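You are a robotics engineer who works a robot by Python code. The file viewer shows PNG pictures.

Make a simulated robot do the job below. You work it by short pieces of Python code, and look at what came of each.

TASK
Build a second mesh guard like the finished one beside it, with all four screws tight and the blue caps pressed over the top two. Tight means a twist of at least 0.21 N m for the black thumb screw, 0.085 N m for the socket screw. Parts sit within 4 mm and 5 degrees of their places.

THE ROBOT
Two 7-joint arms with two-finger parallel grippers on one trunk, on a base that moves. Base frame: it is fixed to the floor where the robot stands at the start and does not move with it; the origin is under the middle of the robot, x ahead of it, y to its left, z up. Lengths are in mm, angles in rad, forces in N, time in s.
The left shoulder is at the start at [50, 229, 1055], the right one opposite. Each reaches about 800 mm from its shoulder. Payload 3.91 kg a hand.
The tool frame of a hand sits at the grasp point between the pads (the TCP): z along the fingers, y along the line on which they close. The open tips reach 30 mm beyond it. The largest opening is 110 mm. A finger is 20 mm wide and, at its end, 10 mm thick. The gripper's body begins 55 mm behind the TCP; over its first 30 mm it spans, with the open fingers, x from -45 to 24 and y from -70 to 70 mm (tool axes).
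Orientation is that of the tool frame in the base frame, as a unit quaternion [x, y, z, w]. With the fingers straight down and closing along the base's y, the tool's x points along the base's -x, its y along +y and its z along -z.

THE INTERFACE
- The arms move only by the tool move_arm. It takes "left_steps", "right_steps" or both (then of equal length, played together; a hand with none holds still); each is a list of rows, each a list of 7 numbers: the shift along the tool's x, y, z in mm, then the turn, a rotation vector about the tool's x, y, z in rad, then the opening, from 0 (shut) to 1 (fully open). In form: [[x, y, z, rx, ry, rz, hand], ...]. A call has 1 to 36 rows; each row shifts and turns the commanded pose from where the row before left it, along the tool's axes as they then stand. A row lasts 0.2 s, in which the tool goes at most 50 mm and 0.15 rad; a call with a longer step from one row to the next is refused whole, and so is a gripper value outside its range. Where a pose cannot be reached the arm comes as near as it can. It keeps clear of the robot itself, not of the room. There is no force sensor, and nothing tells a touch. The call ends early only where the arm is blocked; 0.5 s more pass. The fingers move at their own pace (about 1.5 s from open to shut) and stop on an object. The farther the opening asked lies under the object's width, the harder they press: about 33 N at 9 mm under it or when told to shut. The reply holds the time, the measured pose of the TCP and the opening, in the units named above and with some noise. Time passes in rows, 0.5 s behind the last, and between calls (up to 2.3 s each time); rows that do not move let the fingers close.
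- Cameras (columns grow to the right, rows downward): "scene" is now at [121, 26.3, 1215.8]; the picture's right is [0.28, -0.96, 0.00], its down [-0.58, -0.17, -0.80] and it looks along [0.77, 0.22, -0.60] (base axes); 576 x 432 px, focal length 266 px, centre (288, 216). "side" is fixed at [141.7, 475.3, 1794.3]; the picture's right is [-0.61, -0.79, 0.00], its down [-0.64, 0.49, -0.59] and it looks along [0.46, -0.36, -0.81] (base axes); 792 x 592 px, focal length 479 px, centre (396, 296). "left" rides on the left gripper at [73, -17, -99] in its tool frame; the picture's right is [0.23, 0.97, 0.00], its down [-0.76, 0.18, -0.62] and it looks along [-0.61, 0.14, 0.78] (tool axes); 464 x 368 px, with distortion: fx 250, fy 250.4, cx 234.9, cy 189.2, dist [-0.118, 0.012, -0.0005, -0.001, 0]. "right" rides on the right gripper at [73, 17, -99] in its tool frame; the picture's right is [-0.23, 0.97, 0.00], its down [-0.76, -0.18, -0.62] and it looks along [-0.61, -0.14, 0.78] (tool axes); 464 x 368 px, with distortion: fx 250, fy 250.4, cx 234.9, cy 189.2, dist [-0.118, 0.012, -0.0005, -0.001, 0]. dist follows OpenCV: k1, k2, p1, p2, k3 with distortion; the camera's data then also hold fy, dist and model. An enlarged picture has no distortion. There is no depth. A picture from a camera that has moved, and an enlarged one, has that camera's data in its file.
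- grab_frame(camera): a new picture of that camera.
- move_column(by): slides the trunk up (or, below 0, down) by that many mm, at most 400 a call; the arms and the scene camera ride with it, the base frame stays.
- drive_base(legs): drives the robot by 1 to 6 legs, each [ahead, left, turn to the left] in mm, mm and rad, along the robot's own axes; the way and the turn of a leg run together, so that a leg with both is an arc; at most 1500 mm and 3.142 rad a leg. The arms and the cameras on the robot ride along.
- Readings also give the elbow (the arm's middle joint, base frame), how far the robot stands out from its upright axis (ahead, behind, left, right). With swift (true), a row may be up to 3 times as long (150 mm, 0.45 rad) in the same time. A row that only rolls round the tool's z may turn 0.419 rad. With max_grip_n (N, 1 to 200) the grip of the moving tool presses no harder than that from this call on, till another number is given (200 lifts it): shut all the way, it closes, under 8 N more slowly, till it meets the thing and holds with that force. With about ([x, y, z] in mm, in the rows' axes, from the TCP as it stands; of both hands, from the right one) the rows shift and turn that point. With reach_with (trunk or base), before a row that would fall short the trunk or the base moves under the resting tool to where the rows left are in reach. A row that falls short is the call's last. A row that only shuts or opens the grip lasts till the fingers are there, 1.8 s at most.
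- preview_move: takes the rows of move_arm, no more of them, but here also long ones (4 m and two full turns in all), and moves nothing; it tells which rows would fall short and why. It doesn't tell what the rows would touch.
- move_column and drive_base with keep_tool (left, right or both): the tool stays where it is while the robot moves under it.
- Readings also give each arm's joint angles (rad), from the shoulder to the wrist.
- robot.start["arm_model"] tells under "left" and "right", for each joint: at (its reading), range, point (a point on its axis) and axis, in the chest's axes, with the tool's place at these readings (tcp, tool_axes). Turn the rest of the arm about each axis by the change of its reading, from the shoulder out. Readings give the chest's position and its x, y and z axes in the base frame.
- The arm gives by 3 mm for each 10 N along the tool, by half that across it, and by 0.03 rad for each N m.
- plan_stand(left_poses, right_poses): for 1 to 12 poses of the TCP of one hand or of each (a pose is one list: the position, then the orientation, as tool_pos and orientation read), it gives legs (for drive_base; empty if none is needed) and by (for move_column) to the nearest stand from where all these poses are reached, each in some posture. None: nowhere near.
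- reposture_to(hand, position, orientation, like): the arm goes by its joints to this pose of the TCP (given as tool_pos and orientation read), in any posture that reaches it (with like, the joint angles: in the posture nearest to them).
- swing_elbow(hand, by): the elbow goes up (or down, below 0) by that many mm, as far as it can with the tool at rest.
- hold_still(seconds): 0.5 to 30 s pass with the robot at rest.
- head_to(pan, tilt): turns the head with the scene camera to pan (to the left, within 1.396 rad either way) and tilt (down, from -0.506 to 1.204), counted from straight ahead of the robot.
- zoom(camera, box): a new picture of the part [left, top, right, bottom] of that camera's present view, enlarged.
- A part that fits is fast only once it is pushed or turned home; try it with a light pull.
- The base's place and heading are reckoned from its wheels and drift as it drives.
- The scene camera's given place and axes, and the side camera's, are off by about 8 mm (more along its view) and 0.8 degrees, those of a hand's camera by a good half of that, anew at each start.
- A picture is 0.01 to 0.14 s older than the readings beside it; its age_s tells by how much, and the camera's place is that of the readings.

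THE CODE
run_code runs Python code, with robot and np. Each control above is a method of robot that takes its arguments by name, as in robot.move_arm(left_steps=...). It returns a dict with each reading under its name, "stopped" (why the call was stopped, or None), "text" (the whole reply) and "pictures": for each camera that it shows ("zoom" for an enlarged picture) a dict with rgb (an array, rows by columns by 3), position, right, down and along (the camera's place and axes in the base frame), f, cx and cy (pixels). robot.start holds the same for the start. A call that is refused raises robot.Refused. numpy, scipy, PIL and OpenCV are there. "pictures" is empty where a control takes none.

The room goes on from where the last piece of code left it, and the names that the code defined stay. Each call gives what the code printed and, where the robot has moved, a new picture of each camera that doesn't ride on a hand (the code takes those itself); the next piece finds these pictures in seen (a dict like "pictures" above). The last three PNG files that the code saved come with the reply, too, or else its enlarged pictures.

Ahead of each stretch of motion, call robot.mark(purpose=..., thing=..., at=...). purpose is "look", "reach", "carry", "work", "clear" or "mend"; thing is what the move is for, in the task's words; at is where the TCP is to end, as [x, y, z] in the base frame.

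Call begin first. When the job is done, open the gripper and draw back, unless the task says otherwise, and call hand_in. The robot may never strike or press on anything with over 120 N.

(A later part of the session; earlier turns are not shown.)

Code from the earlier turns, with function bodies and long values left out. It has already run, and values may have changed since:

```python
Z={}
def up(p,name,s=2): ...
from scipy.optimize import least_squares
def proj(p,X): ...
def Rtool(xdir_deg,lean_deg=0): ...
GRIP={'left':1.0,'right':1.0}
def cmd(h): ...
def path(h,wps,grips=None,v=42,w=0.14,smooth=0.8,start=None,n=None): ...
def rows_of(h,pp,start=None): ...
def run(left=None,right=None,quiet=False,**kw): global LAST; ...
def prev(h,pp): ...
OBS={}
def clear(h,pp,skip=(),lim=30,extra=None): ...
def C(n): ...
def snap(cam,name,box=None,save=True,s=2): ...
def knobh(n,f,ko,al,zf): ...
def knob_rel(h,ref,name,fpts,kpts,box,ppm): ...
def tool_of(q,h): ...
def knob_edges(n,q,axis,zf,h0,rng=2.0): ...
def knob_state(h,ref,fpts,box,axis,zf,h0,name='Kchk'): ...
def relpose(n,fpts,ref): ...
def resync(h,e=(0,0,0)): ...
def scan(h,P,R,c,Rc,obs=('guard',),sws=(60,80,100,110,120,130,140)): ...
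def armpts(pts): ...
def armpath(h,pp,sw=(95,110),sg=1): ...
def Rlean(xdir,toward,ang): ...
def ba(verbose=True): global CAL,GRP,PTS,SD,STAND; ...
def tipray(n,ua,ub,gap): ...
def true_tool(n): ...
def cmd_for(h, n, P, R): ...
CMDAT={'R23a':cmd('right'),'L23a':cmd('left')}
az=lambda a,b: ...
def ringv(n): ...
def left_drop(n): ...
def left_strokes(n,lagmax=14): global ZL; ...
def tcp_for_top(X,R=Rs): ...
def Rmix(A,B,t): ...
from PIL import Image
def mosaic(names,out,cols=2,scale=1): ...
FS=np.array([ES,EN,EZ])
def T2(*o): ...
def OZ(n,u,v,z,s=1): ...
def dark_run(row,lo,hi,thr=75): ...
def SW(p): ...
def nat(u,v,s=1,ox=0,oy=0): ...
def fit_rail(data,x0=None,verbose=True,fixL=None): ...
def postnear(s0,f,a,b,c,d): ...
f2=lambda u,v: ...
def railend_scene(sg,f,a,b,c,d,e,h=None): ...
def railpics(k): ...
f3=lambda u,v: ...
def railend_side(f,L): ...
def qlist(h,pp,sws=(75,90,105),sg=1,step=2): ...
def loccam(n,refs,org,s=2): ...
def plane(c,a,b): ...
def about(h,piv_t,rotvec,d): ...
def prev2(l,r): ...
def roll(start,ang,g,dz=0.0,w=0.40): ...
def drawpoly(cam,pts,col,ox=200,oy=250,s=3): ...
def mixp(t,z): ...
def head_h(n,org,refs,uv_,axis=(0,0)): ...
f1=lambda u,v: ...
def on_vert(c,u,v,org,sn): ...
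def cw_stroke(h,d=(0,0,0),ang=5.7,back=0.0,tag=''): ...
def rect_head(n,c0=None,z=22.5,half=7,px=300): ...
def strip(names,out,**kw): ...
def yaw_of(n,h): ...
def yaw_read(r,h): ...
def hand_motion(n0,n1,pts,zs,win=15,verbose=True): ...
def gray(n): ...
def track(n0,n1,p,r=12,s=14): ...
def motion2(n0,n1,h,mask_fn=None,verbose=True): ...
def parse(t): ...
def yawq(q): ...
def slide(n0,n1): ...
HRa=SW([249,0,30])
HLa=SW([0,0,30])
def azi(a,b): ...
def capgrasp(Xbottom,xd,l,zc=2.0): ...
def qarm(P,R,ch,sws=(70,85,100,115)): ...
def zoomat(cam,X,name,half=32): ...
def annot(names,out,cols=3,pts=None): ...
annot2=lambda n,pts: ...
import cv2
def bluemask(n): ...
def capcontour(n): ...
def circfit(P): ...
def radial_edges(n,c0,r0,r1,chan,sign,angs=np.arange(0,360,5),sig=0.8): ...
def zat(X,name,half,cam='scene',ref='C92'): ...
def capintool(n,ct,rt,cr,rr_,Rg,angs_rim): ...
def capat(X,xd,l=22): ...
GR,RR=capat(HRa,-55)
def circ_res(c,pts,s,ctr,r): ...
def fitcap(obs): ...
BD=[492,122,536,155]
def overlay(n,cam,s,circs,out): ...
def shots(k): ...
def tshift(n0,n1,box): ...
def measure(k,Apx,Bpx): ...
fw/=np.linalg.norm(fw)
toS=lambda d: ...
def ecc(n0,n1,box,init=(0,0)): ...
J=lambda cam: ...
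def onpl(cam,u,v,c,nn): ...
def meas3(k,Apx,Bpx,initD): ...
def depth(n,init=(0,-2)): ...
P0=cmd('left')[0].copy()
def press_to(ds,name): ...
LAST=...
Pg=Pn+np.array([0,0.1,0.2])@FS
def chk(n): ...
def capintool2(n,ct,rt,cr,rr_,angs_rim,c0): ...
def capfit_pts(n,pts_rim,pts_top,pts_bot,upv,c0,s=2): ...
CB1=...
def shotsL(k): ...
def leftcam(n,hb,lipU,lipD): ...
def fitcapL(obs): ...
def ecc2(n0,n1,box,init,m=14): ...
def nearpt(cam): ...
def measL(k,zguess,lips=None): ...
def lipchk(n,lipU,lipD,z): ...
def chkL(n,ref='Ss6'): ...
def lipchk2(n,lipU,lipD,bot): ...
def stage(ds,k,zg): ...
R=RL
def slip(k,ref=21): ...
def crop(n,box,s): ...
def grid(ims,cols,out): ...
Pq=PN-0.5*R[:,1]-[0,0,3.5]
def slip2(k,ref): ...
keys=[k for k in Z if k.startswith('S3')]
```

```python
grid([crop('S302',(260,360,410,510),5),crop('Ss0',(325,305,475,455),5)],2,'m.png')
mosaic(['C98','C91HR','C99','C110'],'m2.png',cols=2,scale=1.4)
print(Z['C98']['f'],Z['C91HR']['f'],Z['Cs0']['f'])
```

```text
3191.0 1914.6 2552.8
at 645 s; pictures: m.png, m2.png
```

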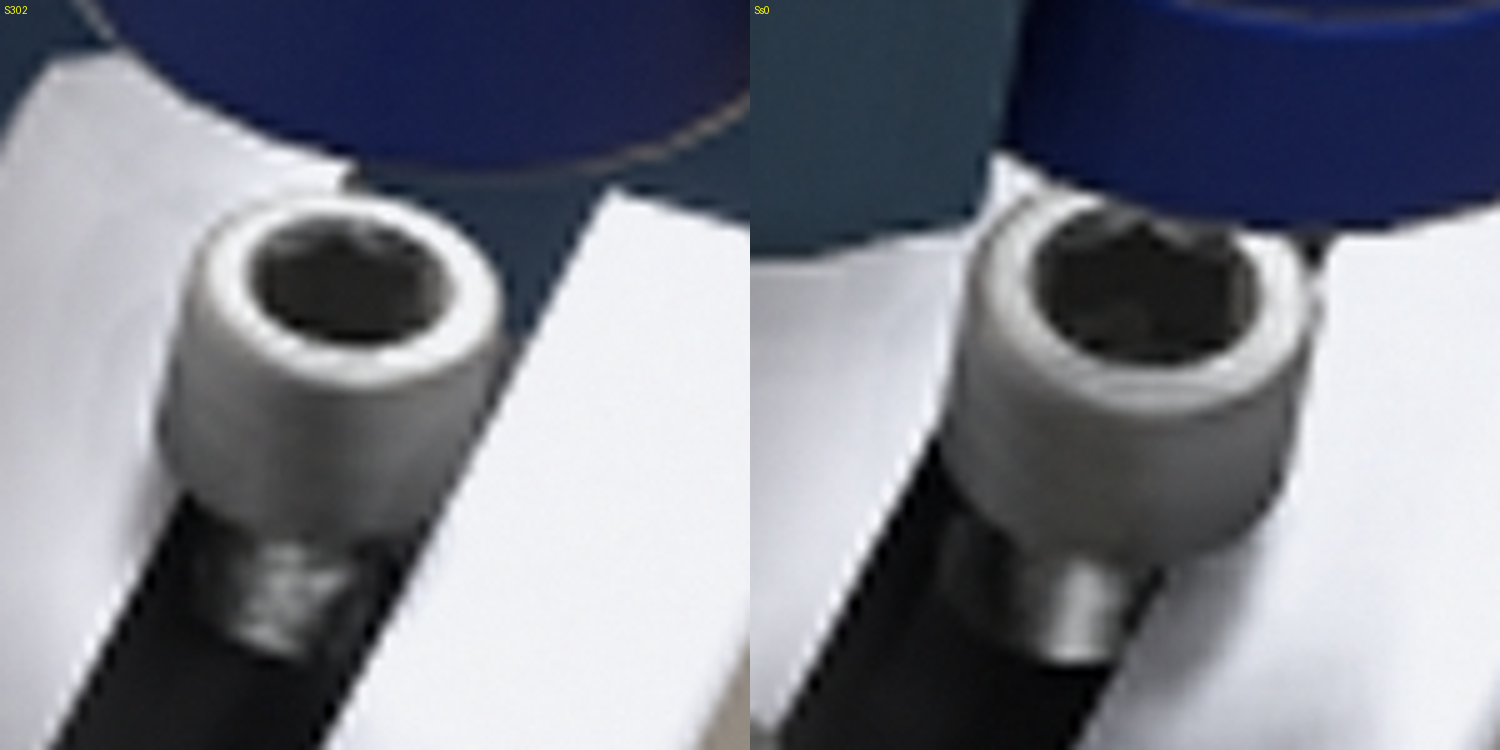

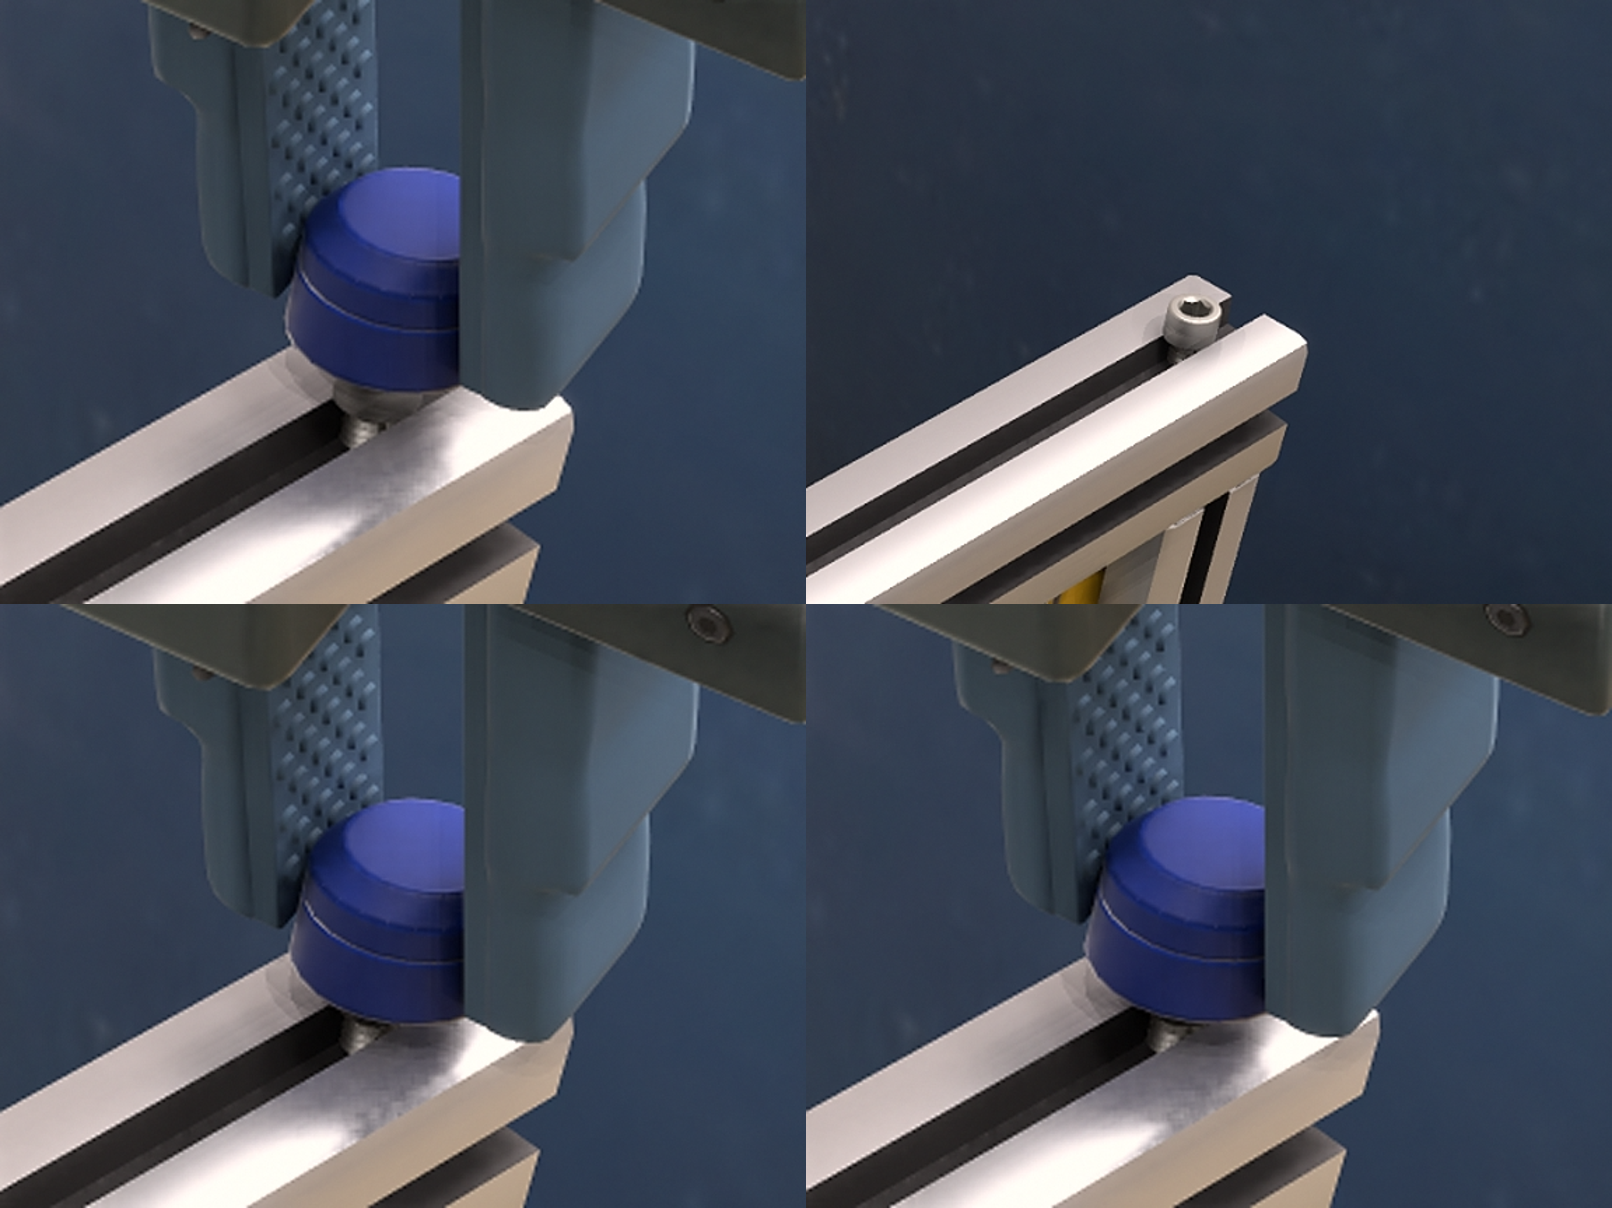

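```python
for k in list(CMDAT):
    if k.startswith('L2') and len(k)==4:
        c=CMDAT[k]; t=true_tool(k)[0] if k in Z else np.zeros(3)
        print(k,(FS@(c[0]-HRa)).round(2),'read',(FS@(t-HRa)).round(2))
for a,b in [(2,3),(2,4),(2,5),(8,9),(7,9)]:
    d,mm=ecc2('Ls%d'%a,'Ls%d'%b,(170,190,280,270),(0,0),m=20); print(a,b,d.round(1),mm)
for k in (2,3,4,5,8,9,21,22,23,24): print(k,(FS@(true_tool('Ls%d'%k)[0]-HLa)).round(2),(FS@(CMDAT['Ls%d'%k][0]-HLa)).round(2))
mosaic(['L213','L214','L215','L216','L223','L224','L225','L226','L227'],'m.png',cols=3,scale=1.2)
```

```text
L23a [-896.06  129.31 -152.14] read [-894.13  131.82 -149.15]
L201 [-503.25  418.72 -168.09] read [-503.54  420.06 -167.84]
L202 [-503.25  418.72 -168.09] read [-503.54  420.06 -167.84]
L203 [-498.77  418.48 -226.94] read [-498.19  419.63 -227.1 ]
L204 [-498.77  418.48 -226.94] read [-498.19  419.63 -227.1 ]
L205 [-498.77  418.48 -226.94] read [-498.27  419.68 -227.01]
L206 [-503.25  418.72 -168.09] read [-500.97  419.34 -166.25]
L207 [-6.79 -1.03 51.41] read [-7.24  0.23 51.61]
L209 [-6.79 -1.03 51.41] read [-7.24  0.23 51.61]
L210 [-5.69 -0.73 39.91] read [-5.15  1.12 39.72]
L211 [-6.69 -1.43 34.41] read [-6.29 -1.68 37.02]
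L212 [-6.69 -0.13 36.11] read [-7.22 -0.5  37.12]
L213 [-6.69  0.32 37.11] read [-5.04  0.38 37.46]
L214 [-6.14 -0.04 27.86] read [-5.47  0.76 32.21]
L215 [-5.57  0.03 24.86] read [-4.98 -0.49 33.14]
L216 [-7.46 -0.2  34.86] read [-4.75  0.39 33.1 ]
L218 [-5.74 -0.98 33.06] read [-4.59 -0.59 31.34]
L219 [-5.74 -0.98 33.06] read [-4.2  -0.3  31.11]
L220 [-6.04 -1.02 34.66] read [-3.92 -0.76 34.08]
L221 [-6.04 -0.78 40.36] read [-4.66 -0.88 39.96]
L222 [-5.94 -0.23 36.36] read [-6.83 -0.8  38.08]
L223 [-5.34 -0.18 37.16] read [-4.32 -0.31 36.19]
L224 [-3.7  -0.23 25.26] read [-5.08 -0.86 31.71]
L225 [-2.98 -0.14 21.46] read [-4.6  -0.56 32.04]
L226 [-5.57 -0.46 34.36] read [-4.47 -0.78 32.75]
L227 [-5.34 -0.43 32.56] read [-4.14  0.53 32.01]
L228 [-1.   -1.02 47.44] read [-0.15 -0.29 46.96]
L231 [-5.74 -0.88 33.26] read [-3.56  0.08 33.96]
L241 [-704.62  335.37 -175.1 ] read [-704.69  333.97 -173.88]
L242 [-704.62  335.37 -175.1 ] read [-704.69  333.97 -173.88]
L243 [-708.34  332.32 -227.86] read [-709.62  330.55 -226.99]
L244 [-708.34  332.32 -177.86] read [-708.55  332.08 -176.56]
2 3 [-0.  0.] 0.98
2 4 [-0.2 -1. ] 0.94
2 5 [-0.5 -0.6] 0.92
8 9 [-0.2  6.1] 0.97
7 9 [-0.1  6.1] 0.97
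2 [-0.5  -0.28 33.39] [-0.56  0.29 32.78]
3 [ 0.86 -0.62 32.4 ] [-0.76 -0.16 27.29]
4 [ 1.23  0.2  31.62] [-0.76 -0.16 20.79]
5 [ 0.96 -1.87 31.29] [-0.76 -0.16 29.79]
8 [-0.92 -1.37 35.59] [-0.91 -0.16 33.39]
9 [-0.86 -0.03 30.39] [-0.81 -0.36 19.62]
21 [-1.29 -2.53 32.9 ] [-1.97 -0.53 31.02]
22 [-1.55 -2.06 31.2 ] [-1.97 -0.53 25.62]
23 [-1.56 -1.09 30.51] [-1.97 -0.53 21.92]
24 [-2.   -1.65 28.9 ] [-1.97 -0.53 17.72]
at 645 s; pictures: m.png
```

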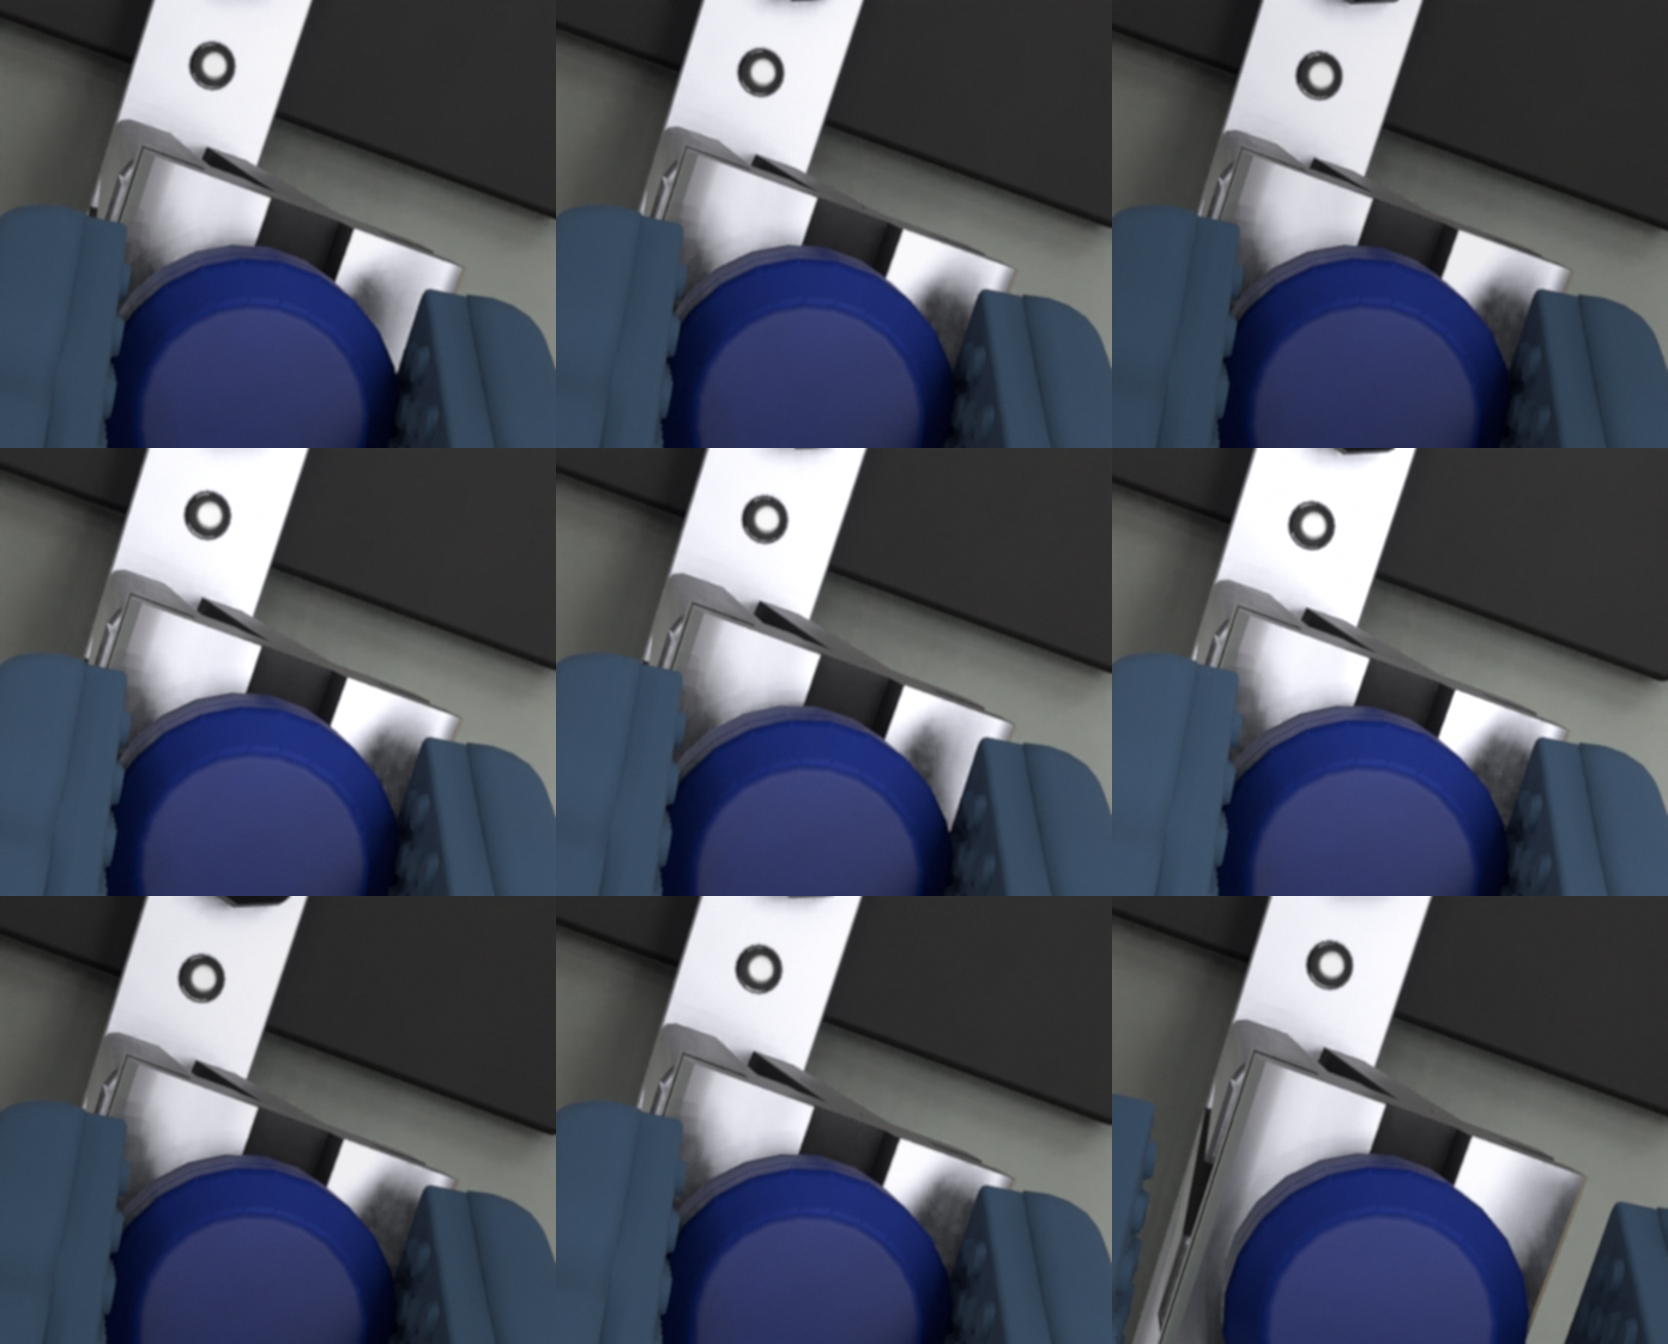

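```python
p=snap('scene','C130',None,save=False)
cam=C('C130')
def ray_z(cam,u,v,z):
    d=np.array(cam['along'])+np.array(cam['right'])*(u-cam['cx'])/cam['f']+np.array(cam['down'])*(v-cam['cy'])/cam['f']
    o=np.array(cam['position']); return o+d*(z-o[2])/d[2]
try:
    print('cam',cam['position']); print('finished caps',ray_z(cam,70,296,1050),ray_z(cam,53,178,1050))
except Exception as e: print(type(cam),e)
print(cmd('right'),GRIP, CB1)
```

```text
cam [ 372.25 -142.06 1337.47]
finished caps [ 549.18   76.66 1050.  ] [ 776.53  171.24 1050.  ]
(array([ 468.48, -551.94, 1090.8 ]), array([[-0.13, -0.98,  0.13],
       [-0.99,  0.11, -0.11],
       [ 0.09, -0.15, -0.99]])) {'left': 0.3, 'right': 0.18} [ 0.82 -0.15 31.78]
at 645 s; pictures: none, as the robot has not moved
```

```python
RU=Rtool(-41,0)
Rcap=HRa+np.array([0.55,0.55,0])@FS
Pr1=Rcap+[0,0,75]
Pl,Rl=cmd('left')
ppL=path('left',[(Pl+[0,0,45],Rl),(np.array([600,-60,1150.]),Rl),(np.array([500,120,1160.]),Rtool(-10,0))],[0.45,0.6,0.6])
Pr,Rr=cmd('right')
ppR=path('right',[(Pr+[60,30,40],Rr),(Rcap+[-40,-30,95],RU),(Pr1,RU)],[0.25,0.36,0.36])
print(len(ppL),len(ppR))
prev('left',ppL); prev('right',ppR+path('right',[(Rcap+[0,0,20],RU)],0.36,start=(Pr1,RU)))
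print(list(OBS))
clear('left',ppL,lim=50); clear('right',ppR,lim=50)
for h,pp in (('left',ppL),('right',ppR)):
    for sg in (1,-1):
        try: print(h,sg,armpath(h,pp[::2]+[pp[-1]],sg=sg))
        except Exception as e: print(h,sg,e)
```

```text
12 14
left hand would fall short: row 11 (row 11: joint 4 at its end (1 is at the shoulder); short by 15.0 mm and 0.017 rad; the last pose is in reach with the trunk moved by -50.0 mm; with reach_with the robot looks for a place from which the rows are in reach)
every row is in reach
['table', 'guard', 'guardbase', 'panel', 'phold', 'toprail', 'baserail', 'footL', 'footR', 'sholder', 'postR', 'cabinet', 'postL', 'wall']
clear {('fing', 'panel'): (30.2, 0), ('fing', 'toprail'): (4.7, 0), ('fing', 'postL'): (34.7, 0)}
clear {('fing', 'toprail'): (45.0, 13)}
arm clear {}
left 1 {}
arm clear {}
left -1 {}
arm clear {}
right 1 {}
arm clear {}
right -1 {}
at 645 s; pictures: scene, side
```

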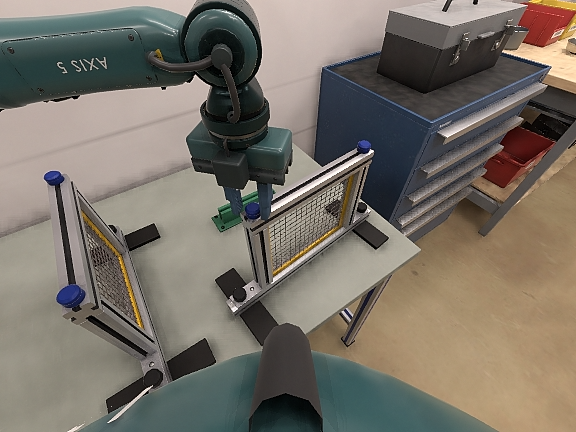

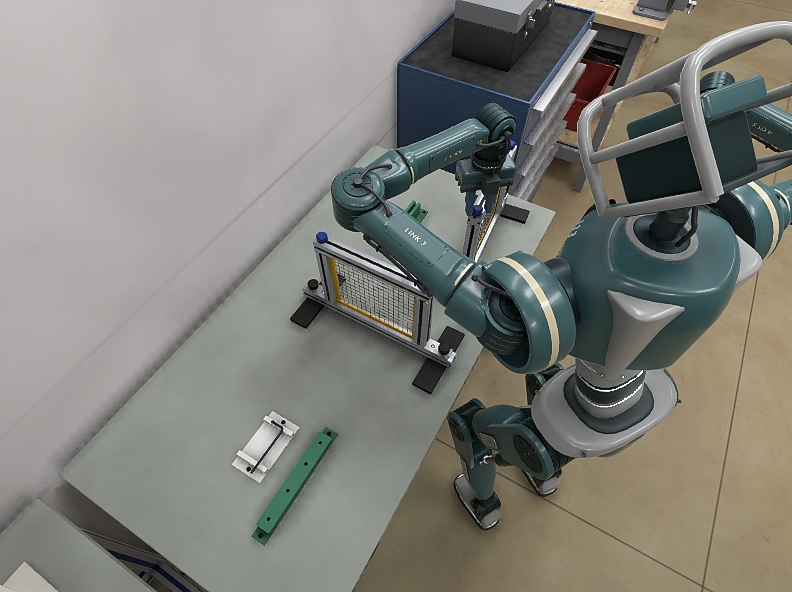

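```python
ppL=path('left',[(Pl+[0,0,45],Rl),(np.array([620,-50,1155.]),Rl),(np.array([575,240,1160.]),Rtool(10,0))],[0.45,0.6,0.6])
print(len(ppL)); prev('left',ppL); clear('left',ppL,lim=70); armpath('left',ppL[::2]+[ppL[-1]])
print(np.array([p[0] for p in ppL]).round(0))
```

```text
15
left hand would fall short: row 12, 13, 14 (row 12: joint 1, 6 at its end (1 is at the shoulder); short by 16.0 mm and 0.035 rad; another posture of the arm reaches the last pose; with reach_with the robot looks for a place from which the rows are in reach)
clear {('fing', 'panel'): (30.0, 0), ('fing', 'toprail'): (4.4, 0), ('fing', 'postL'): (34.5, 0)}
arm clear {}
[[ 640. -141. 1074.]
 [ 640. -140. 1086.]
 [ 638. -131. 1108.]
 [ 632. -106. 1130.]
 [ 625.  -72. 1144.]
 [ 618.  -35. 1153.]
 [ 612.    4. 1156.]
 [ 606.   42. 1157.]
 [ 600.   81. 1157.]
 [ 594.  120. 1158.]
 [ 588.  159. 1159.]
 [ 582.  197. 1159.]
 [ 577.  225. 1160.]
 [ 575.  238. 1160.]
 [ 575.  240. 1160.]]
at 645 s; pictures: scene, side
```

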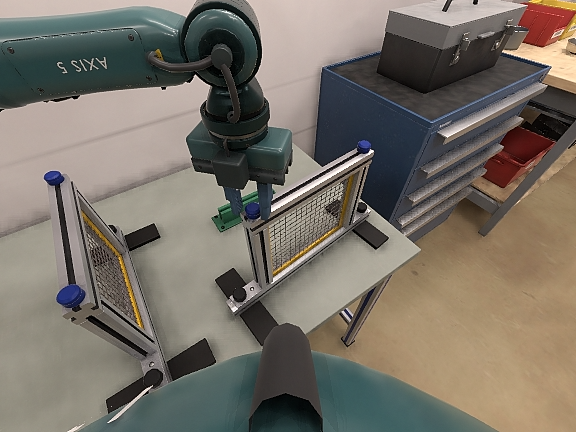

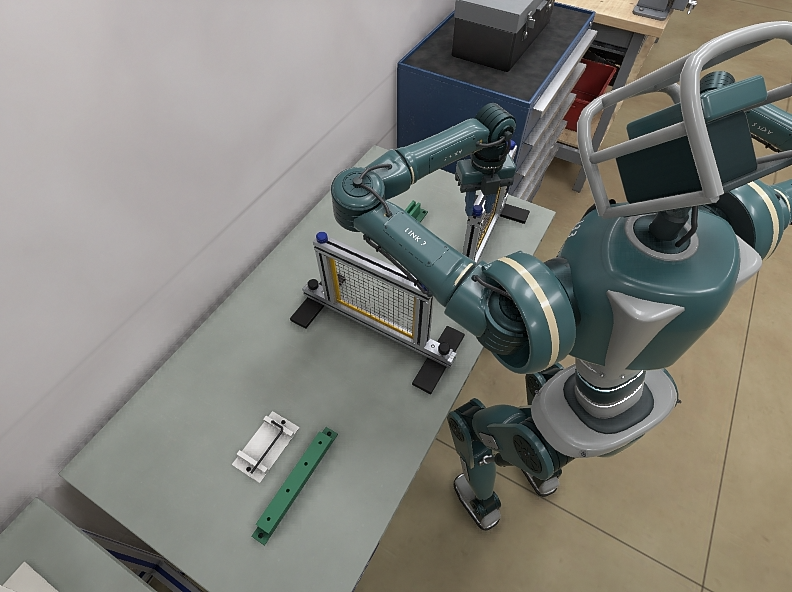

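```python
ppL=path('left',[(Pl+[0,0,55],Rl),(np.array([625,-50,1155.]),Rtool(-15,-8)),(np.array([615,215,1160.]),Rtool(15,-25))],[0.45,0.6,0.6])
print(len(ppL)); prev('left',ppL); clear('left',ppL,lim=70); armpath('left',ppL[::2]+[ppL[-1]])
r=robot.preview_move(left_steps=rows_of('left',ppL)[0],right_steps=rows_of('right',ppR+[ppR[-1]]*(len(ppL)-len(ppR)))[0]) if len(ppL)>=len(ppR) else None
print(r['text'] if r else len(ppR))
```

```text
14
every row is in reach
clear {('fing', 'panel'): (30.1, 0), ('fing', 'toprail'): (4.5, 0), ('fing', 'postL'): (34.6, 0)}
arm clear {}
every row is in reach
at 645 s; pictures: scene, side
```

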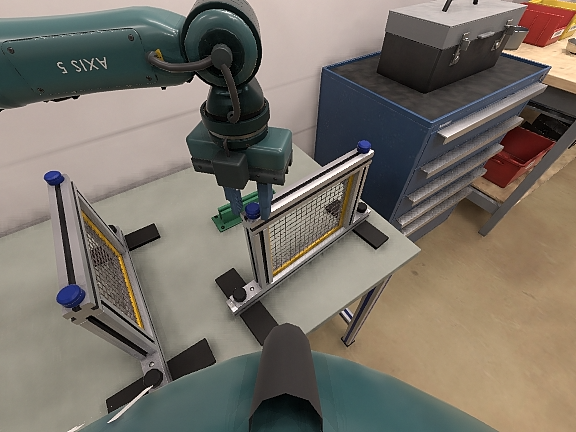

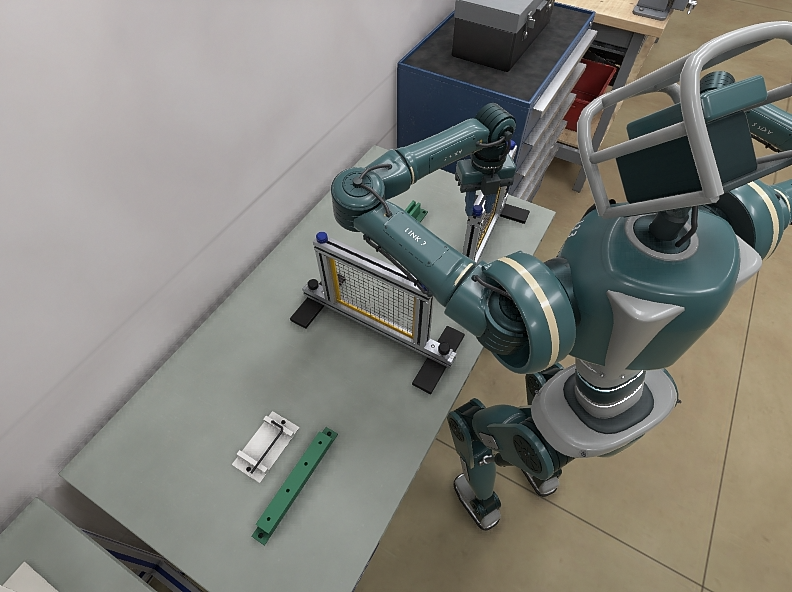

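```python
Pr1=Rcap+[0,0,58]
ppR=path('right',[(Pr+[60,30,40],Rr),(Rcap+[-30,-22,95],RU),(Pr1,RU)],[0.25,0.36,0.36],n=15)
clear('right',ppR,lim=50)
robot.mark(purpose='mend',thing='right blue cap',at=[float(v) for v in Pr1])
run(left=ppL,right=ppR,max_grip_n=200)
snap('right','R300',None,save=False); up(Z['R300'],'a.png',2)
snap('side','S400',BD); snap('scene','C400',[340,126,388,162],save=False); up(Z['C400'],'b.png',2)
```

```text
clear {('fing', 'toprail'): (28.0, 14)}
left P [ 614.05  215.67 1162.76] err [-0.95  0.67  2.76] rot err mrad [-2.96  3.51 -0.38] gap 65.5 q [ 1.97  1.72 -1.27  2.4  -1.49  1.9   1.09] elb [383.3, 411.2, 1181.5]
right P [ 758.82 -361.85 1094.89] err [ 0.22  1.11 -2.31] rot err mrad [-5.44  2.76  0.08] gap 38.7 q [ 1.72  0.46 -1.49  1.3  -1.48  1.75  1.37] elb [515.7, -519.4, 1233.3]
at 649 s; pictures: scene, side, a.png, S400.png, b.png
```

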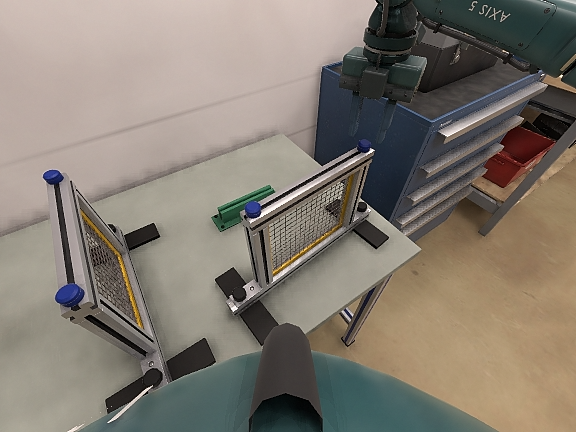

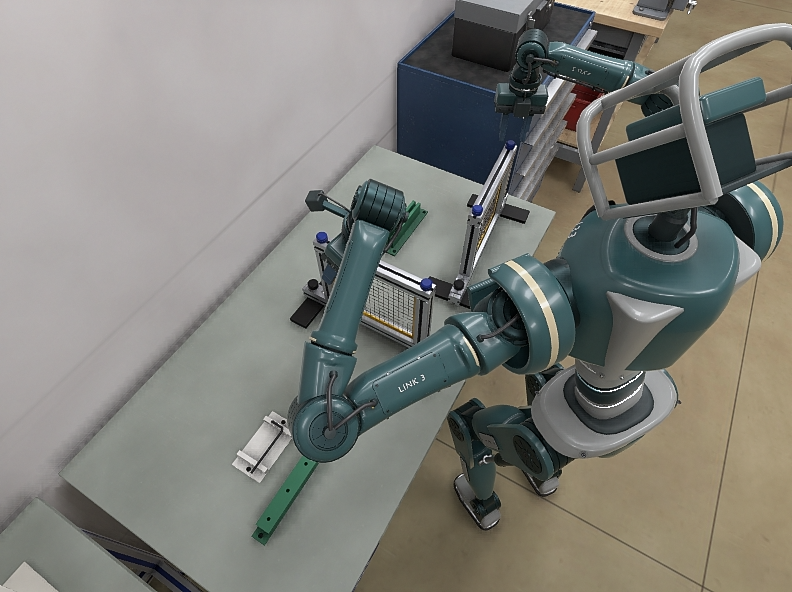

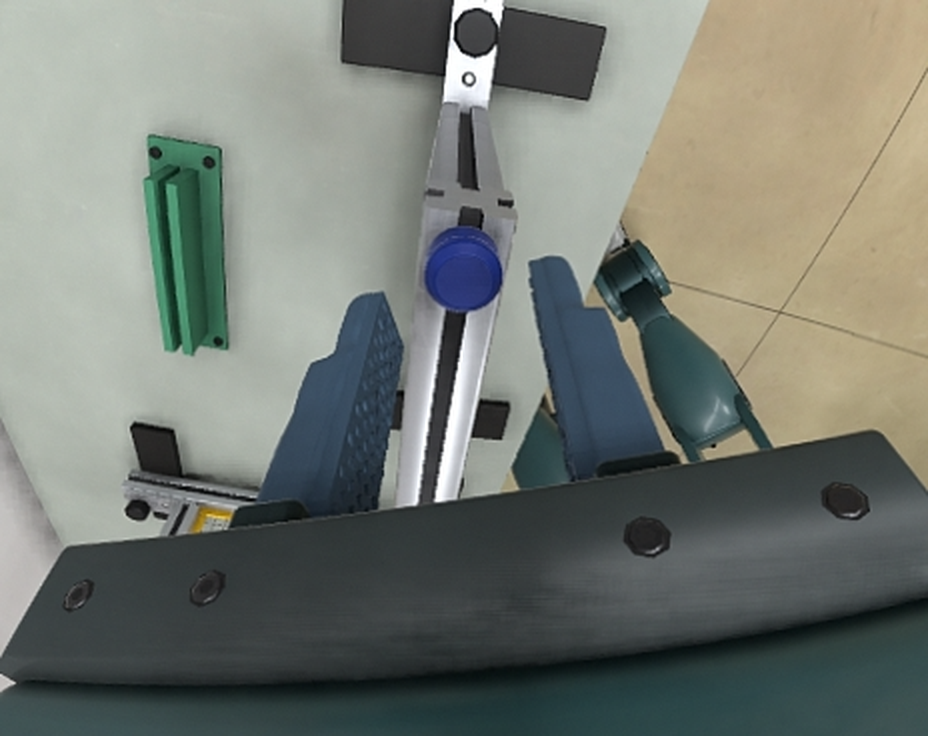

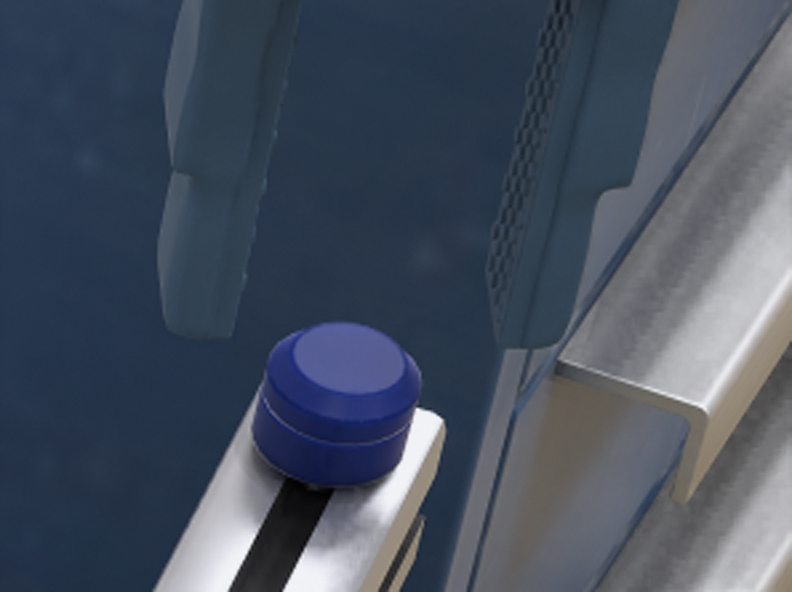

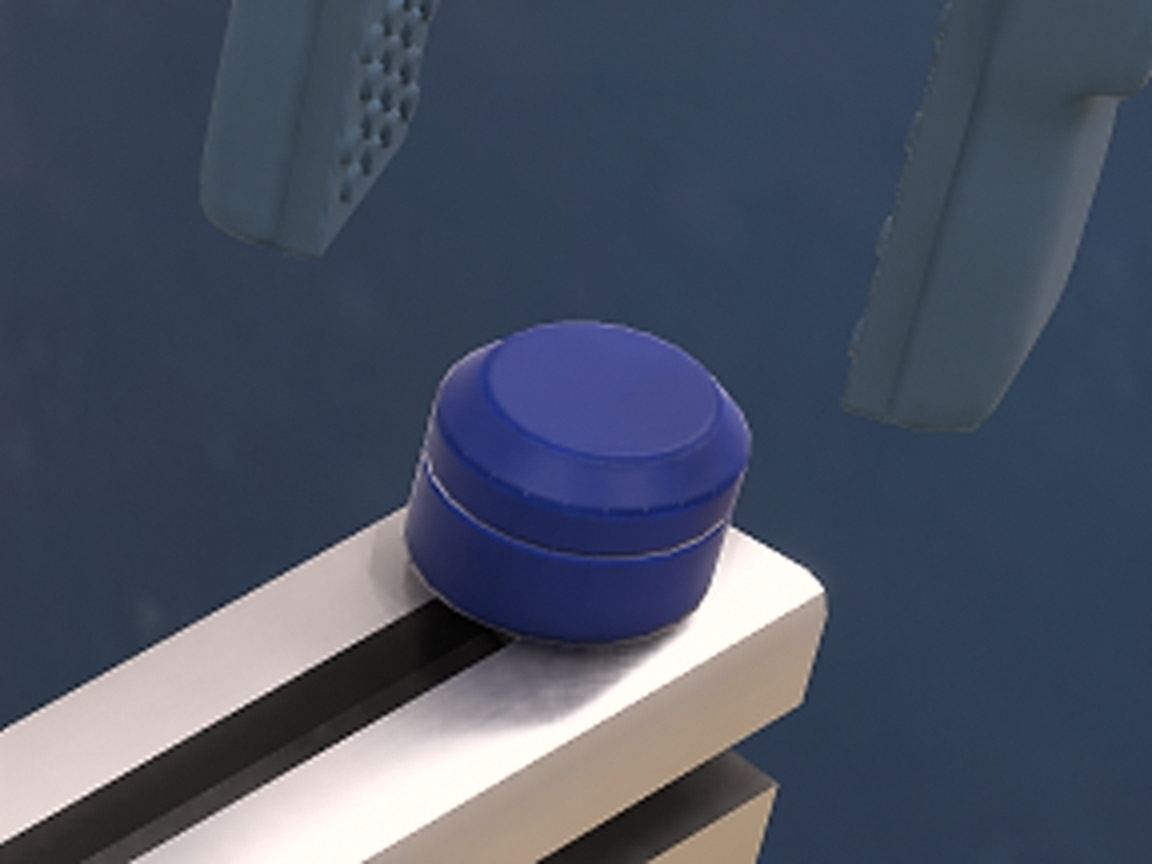

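```python
BR1=[182,100,282,180]
snap('right','R301',BR1)
def blue_outline(n):
    a=Z[n]['rgb'].astype(int); m=((a[...,2]-a[...,0]>35)&(a[...,2]-a[...,1]>33)).astype(np.uint8)
    m=cv2.morphologyEx(m,cv2.MORPH_CLOSE,np.ones((7,7),np.uint8))
    cs,_=cv2.findContours(m,cv2.RETR_EXTERNAL,cv2.CHAIN_APPROX_NONE); return max(cs,key=cv2.contourArea)[:,0,:].astype(float)
def cap_pts(B,up_=np.array([0,0,1.])):
    t=np.linspace(0,2*np.pi,120,endpoint=False); e1=np.cross(up_,[0,1,0]); e1/=np.linalg.norm(e1); e2=np.cross(up_,e1)
    ring=np.outer(np.cos(t),e1)+np.outer(np.sin(t),e2)
    return np.vstack([B+ring*r+up_*h for r,h in [(11.9,0.3),(11.9,11.3),(8.6,15)]])
def fit_cap(n,B0,fixz=True):
    cam=C(n); o=blue_outline(n)[::4]
    def res(x):
        B=np.array([x[0],x[1],B0[2] if fixz else x[2]]); h=cv2.convexHull(proj(cam,cap_pts(B)).astype(np.float32))
        return np.array([cv2.pointPolygonTest(h,(float(u),float(v)),True) for u,v in o])
    so=least_squares(res,B0,diff_step=None,x_scale=1.0,jac=lambda x:np.stack([(res(x+d)-res(x-d))/0.1 for d in np.eye(3)*0.05],1),loss='soft_l1')
    return so.x,np.sqrt(np.mean(so.fun**2))
Pt,Rt=true_tool('R301')
for fz in (True,False):
    B,e=fit_cap('R301',Rcap+[0,0,1.3],fz); print(fz,B.round(2),round(e,2),'in tool',(Rt.T@(B-Pt)).round(2),'rel Rcap',(FS@(B-Rcap)).round(2))
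print(Pt,cmd('right')[0])
for n in ('Ls25','Ls28'):
    P_,R_=true_tool(n); B,e=fit_cap(n,HLa+[0,0,0],False); print(n,'left cap in left tool',(R_.T@(B-P_)).round(2),e)
```

```text
True [ 759.03 -363.52 1040.5 ] 2.67 in tool [ 1.17  0.79 54.4 ] rel Rcap [0.7  0.12 1.3 ]
False [ 758.78 -363.14 1039.63] 2.45 in tool [ 0.73  0.68 55.27] rel Rcap [0.25 0.07 0.43]
[ 758.82 -361.85 1094.89] [ 758.6  -362.96 1097.2 ]
Ls25 left cap in left tool [ 0.    0.69 38.37] 5.4457968971865895
Ls28 left cap in left tool [ 1.28  1.04 39.39] 4.61478449344148
at 649 s; pictures: R301.png
```

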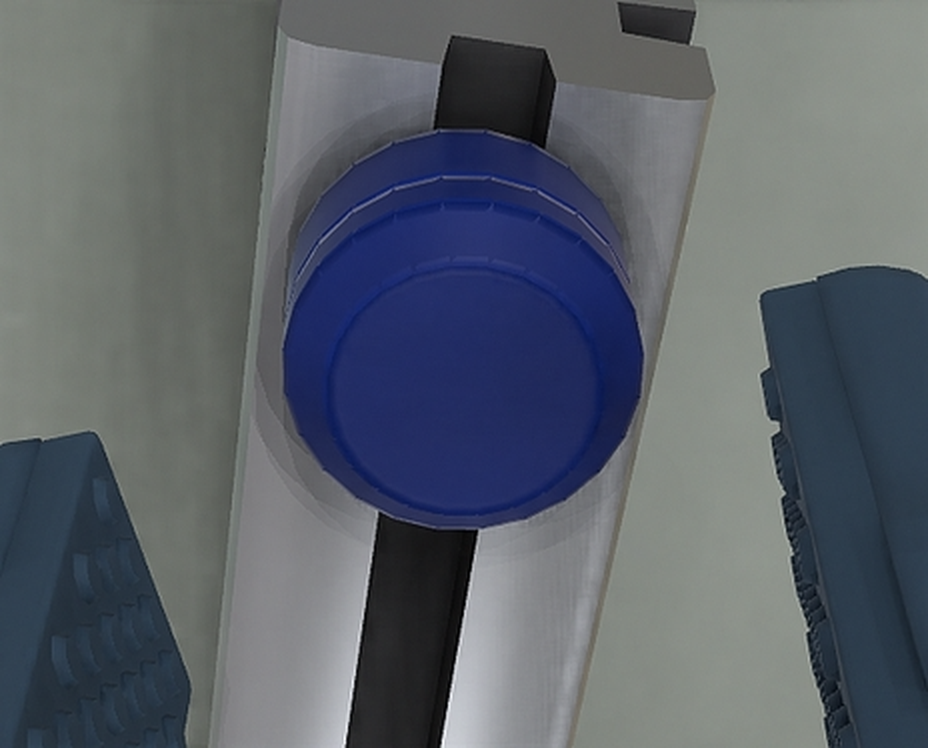

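```python
PG=cmd('right')[0]+RU@np.array([0.7,0.75,0])-[0,0,22]
robot.mark(purpose='mend',thing='right blue cap',at=[float(v) for v in PG])
run(right=path('right',[(PG,RU)],0.28,v=8,smooth=0.6))
BR2=[182,110,282,190]
snap('right','R302',BR2); snap('side','S401',BD); BSR=[340,126,388,162]; snap('scene','C401',BSR,save=False); up(Z['C401'],'b.png',2)
Pt,Rt=true_tool('R302')
for fz in (True,False):
    B,e=fit_cap('R302',Rcap+[0,0,1.0],fz); print(fz,B.round(2),round(e,2),'in tool',(Rt.T@(B-Pt)).round(2),'rel Rcap',(FS@(B-Rcap)).round(2))
```

```text
right P [ 758.89 -363.21 1071.19] err [ 0.26  0.77 -4.01] rot err mrad [-4.15  3.17 -0.22] gap 31.5 q [ 1.68  0.47 -1.51  1.32 -1.5   1.71  1.37] elb [516.2, -523.6, 1224.2]
True [ 759.12 -363.82 1040.2 ] 9.17 in tool [ 0.56  0.15 30.99] rel Rcap [1.01 0.05 1.  ]
False [ 757.15 -360.72 1033.47] 6.48 in tool [-2.96 -0.94 37.72] rel Rcap [-2.65 -0.22 -5.73]
at 651 s; pictures: scene, side, R302.png, S401.png, b.png
```

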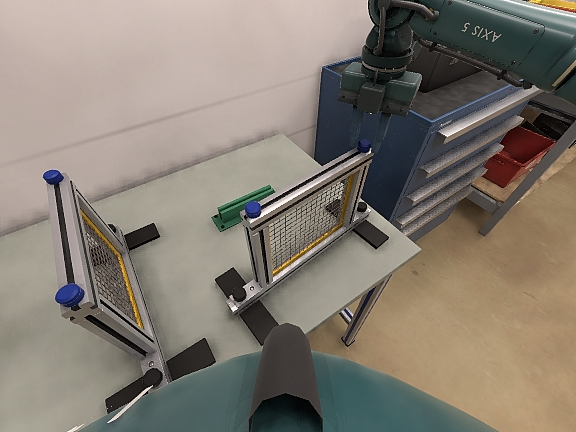

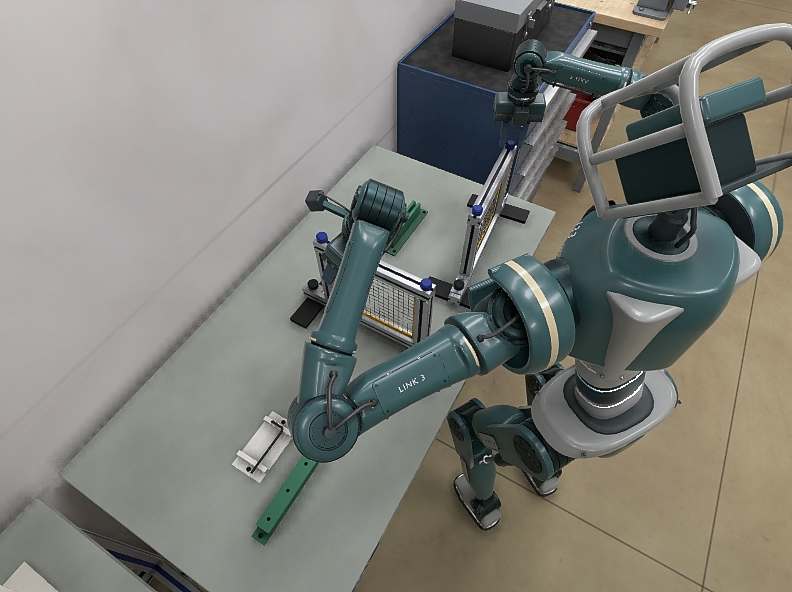

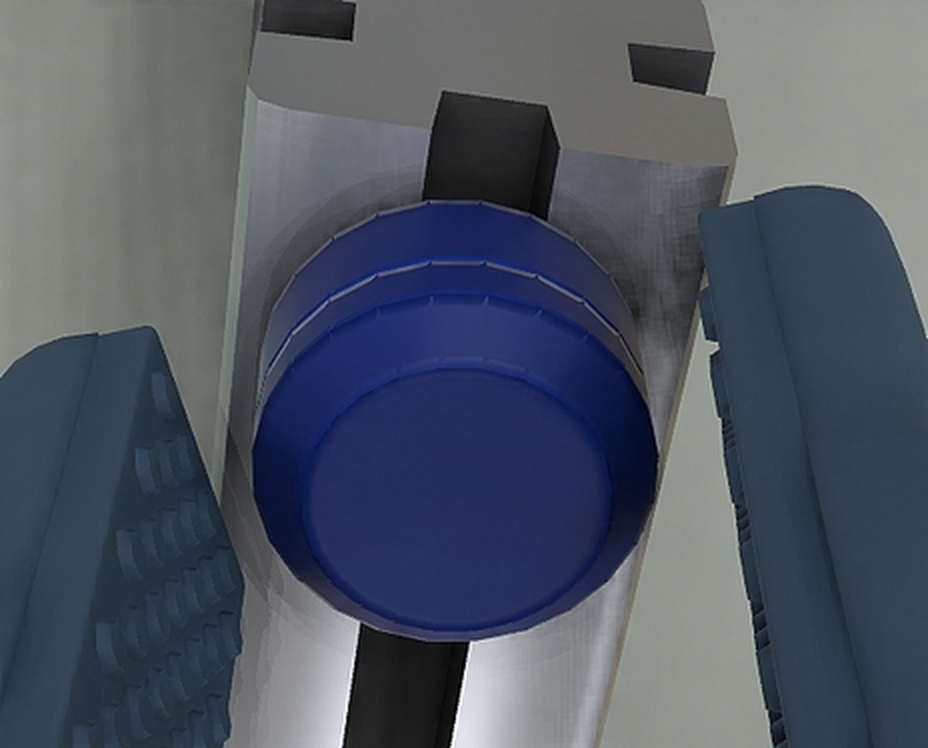

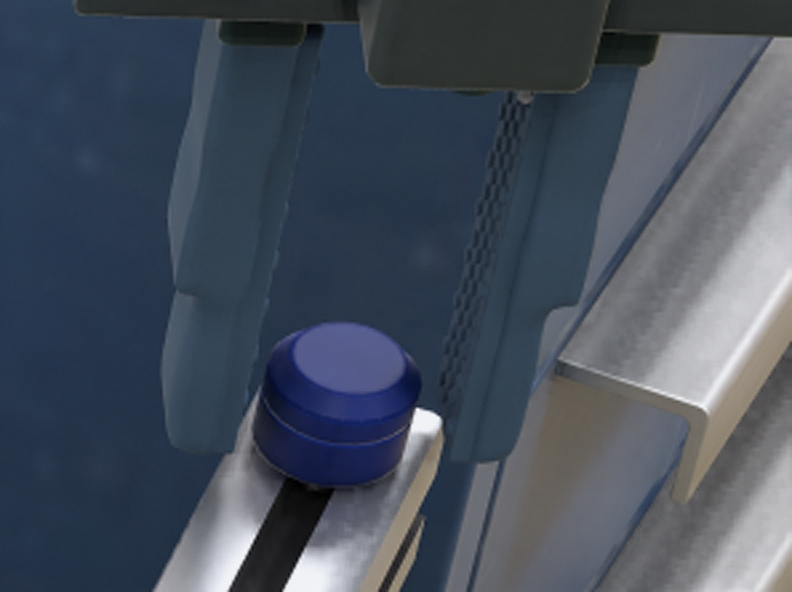

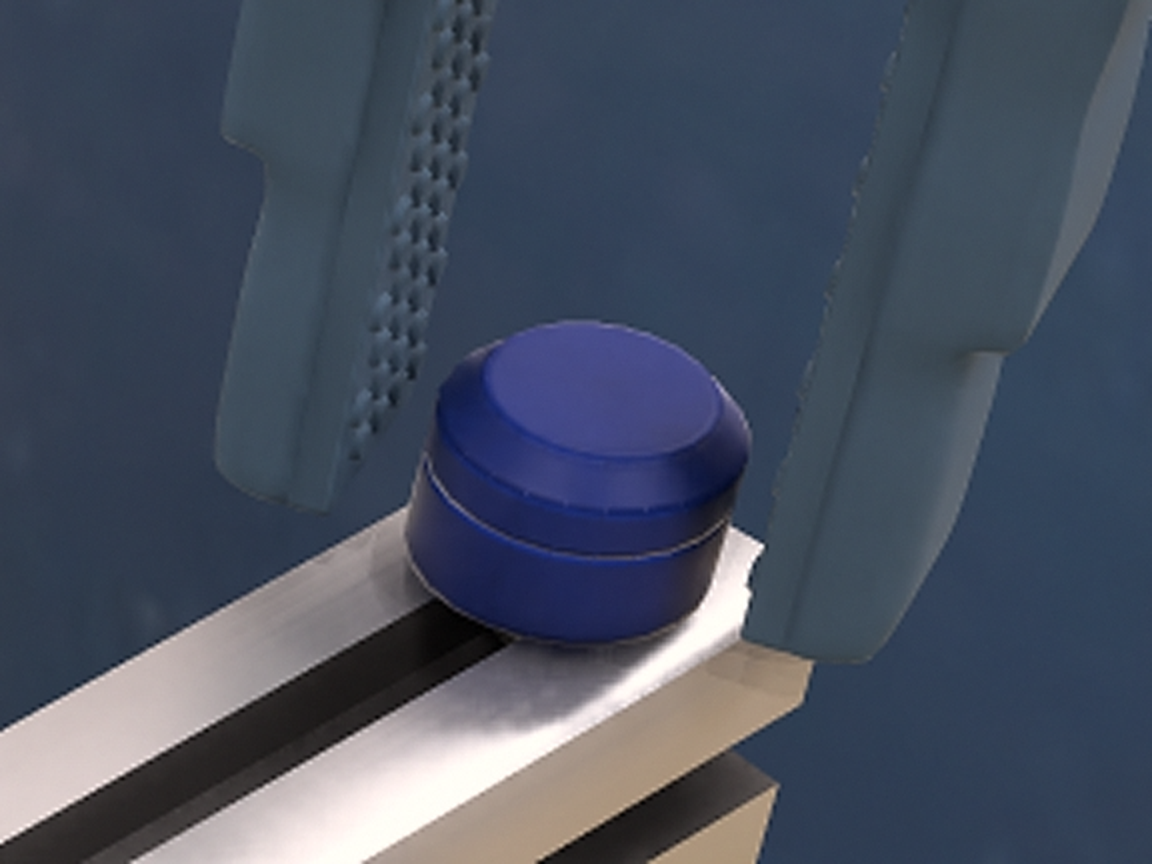

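```python
cam=C('R302'); Pt,Rt=true_tool('R302')
def ring_box(B,r,h):
    t=np.linspace(0,2*np.pi,360); q=proj(cam,B+np.c_[r*np.cos(t),r*np.sin(t),np.full(360,h)]); return np.array([q[:,0].min(),q[:,0].max(),q[:,1].min(),q[:,1].max()])
obs=np.array([253,658,298,640.])/2
so=least_squares(lambda B:ring_box(B,11.9,11.3)-obs,Rcap+[0,0,1]); print(so.x.round(2),so.fun.round(1),(Rt.T@(so.x-Pt)).round(2))
so=least_squares(lambda B:(ring_box(np.r_[B,Rcap[2]+1.2],11.9,11.3)-obs),Rcap[:2]); B=np.r_[so.x,Rcap[2]+1.2]; print(so.fun.round(1),(Rt.T@(B-Pt)).round(2))
g=LAST['right_finger_gap']/2
for y in (-g,g):
    print([ (2*proj(cam,Pt+Rt@np.array([x,y,z]))[0]).round(0) for x,z in [(7,28.8),(10,20),(10,10),(-10,20)]])
```

```text
[ 758.59 -363.58 1039.93] [ 0.5 -0.5 -0.6  0.6] [-0.    0.31 31.26]
[ 0.1 -0.1 -0.9  1.1] [ 0.27  0.38 30.79]
[array([174., 357.]), array([143., 387.]), array([121., 480.]), array([243., 660.])]
[array([681., 252.]), array([683., 276.]), array([697., 365.]), array([739., 566.])]
at 651 s; pictures: none, as the robot has not moved
```

```python
PG=PG+RU@np.array([0,0.3,0])+[0,0,2.0]
run(right=[(PG,RU,0.28),(PG,RU,0.0)],quiet=True)
def shotsR(k,show=True):
    snap('scene','Cr%d'%k,BSR,save=False); snap('right','Rr%d'%k,BR2,save=False); snap('side','Sr%d'%k,BD,save=False); CMDAT['Rr%d'%k]=cmd('right')
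    if show: grid([Image.fromarray(Z['Cr%d'%k]['rgb']).resize((792,594),Image.BICUBIC),Image.fromarray(Z['Sr%d'%k]['rgb']),Image.fromarray(Z['Rr%d'%k]['rgb']).resize((742,598),Image.BICUBIC)],2,'m.png')
    Pt,Rt=true_tool('Rr%d'%k); print(k,'read',(FS@(Pt-Rcap)).round(2),'cmd',(FS@(cmd('right')[0]-Rcap)).round(2),'tilt',np.degrees(FS@(-Rt[:,2]))[:2].round(2),'gap',LAST['right_finger_gap'])
shotsR(0); depth('Sr0',init=(0,0))
```

```text
0 read [-0.25 -0.68 36.26] cmd [ 1.03 -0.73 38.  ] tilt [-0.15  0.28] gap 22.3
Sr0 cap px [ 3.82 -1.14] 0.65 rail px [-0.06 -0.14] -> z rel. loose rest 0.19 mm
at 651 s; pictures: scene, side, m.png
```

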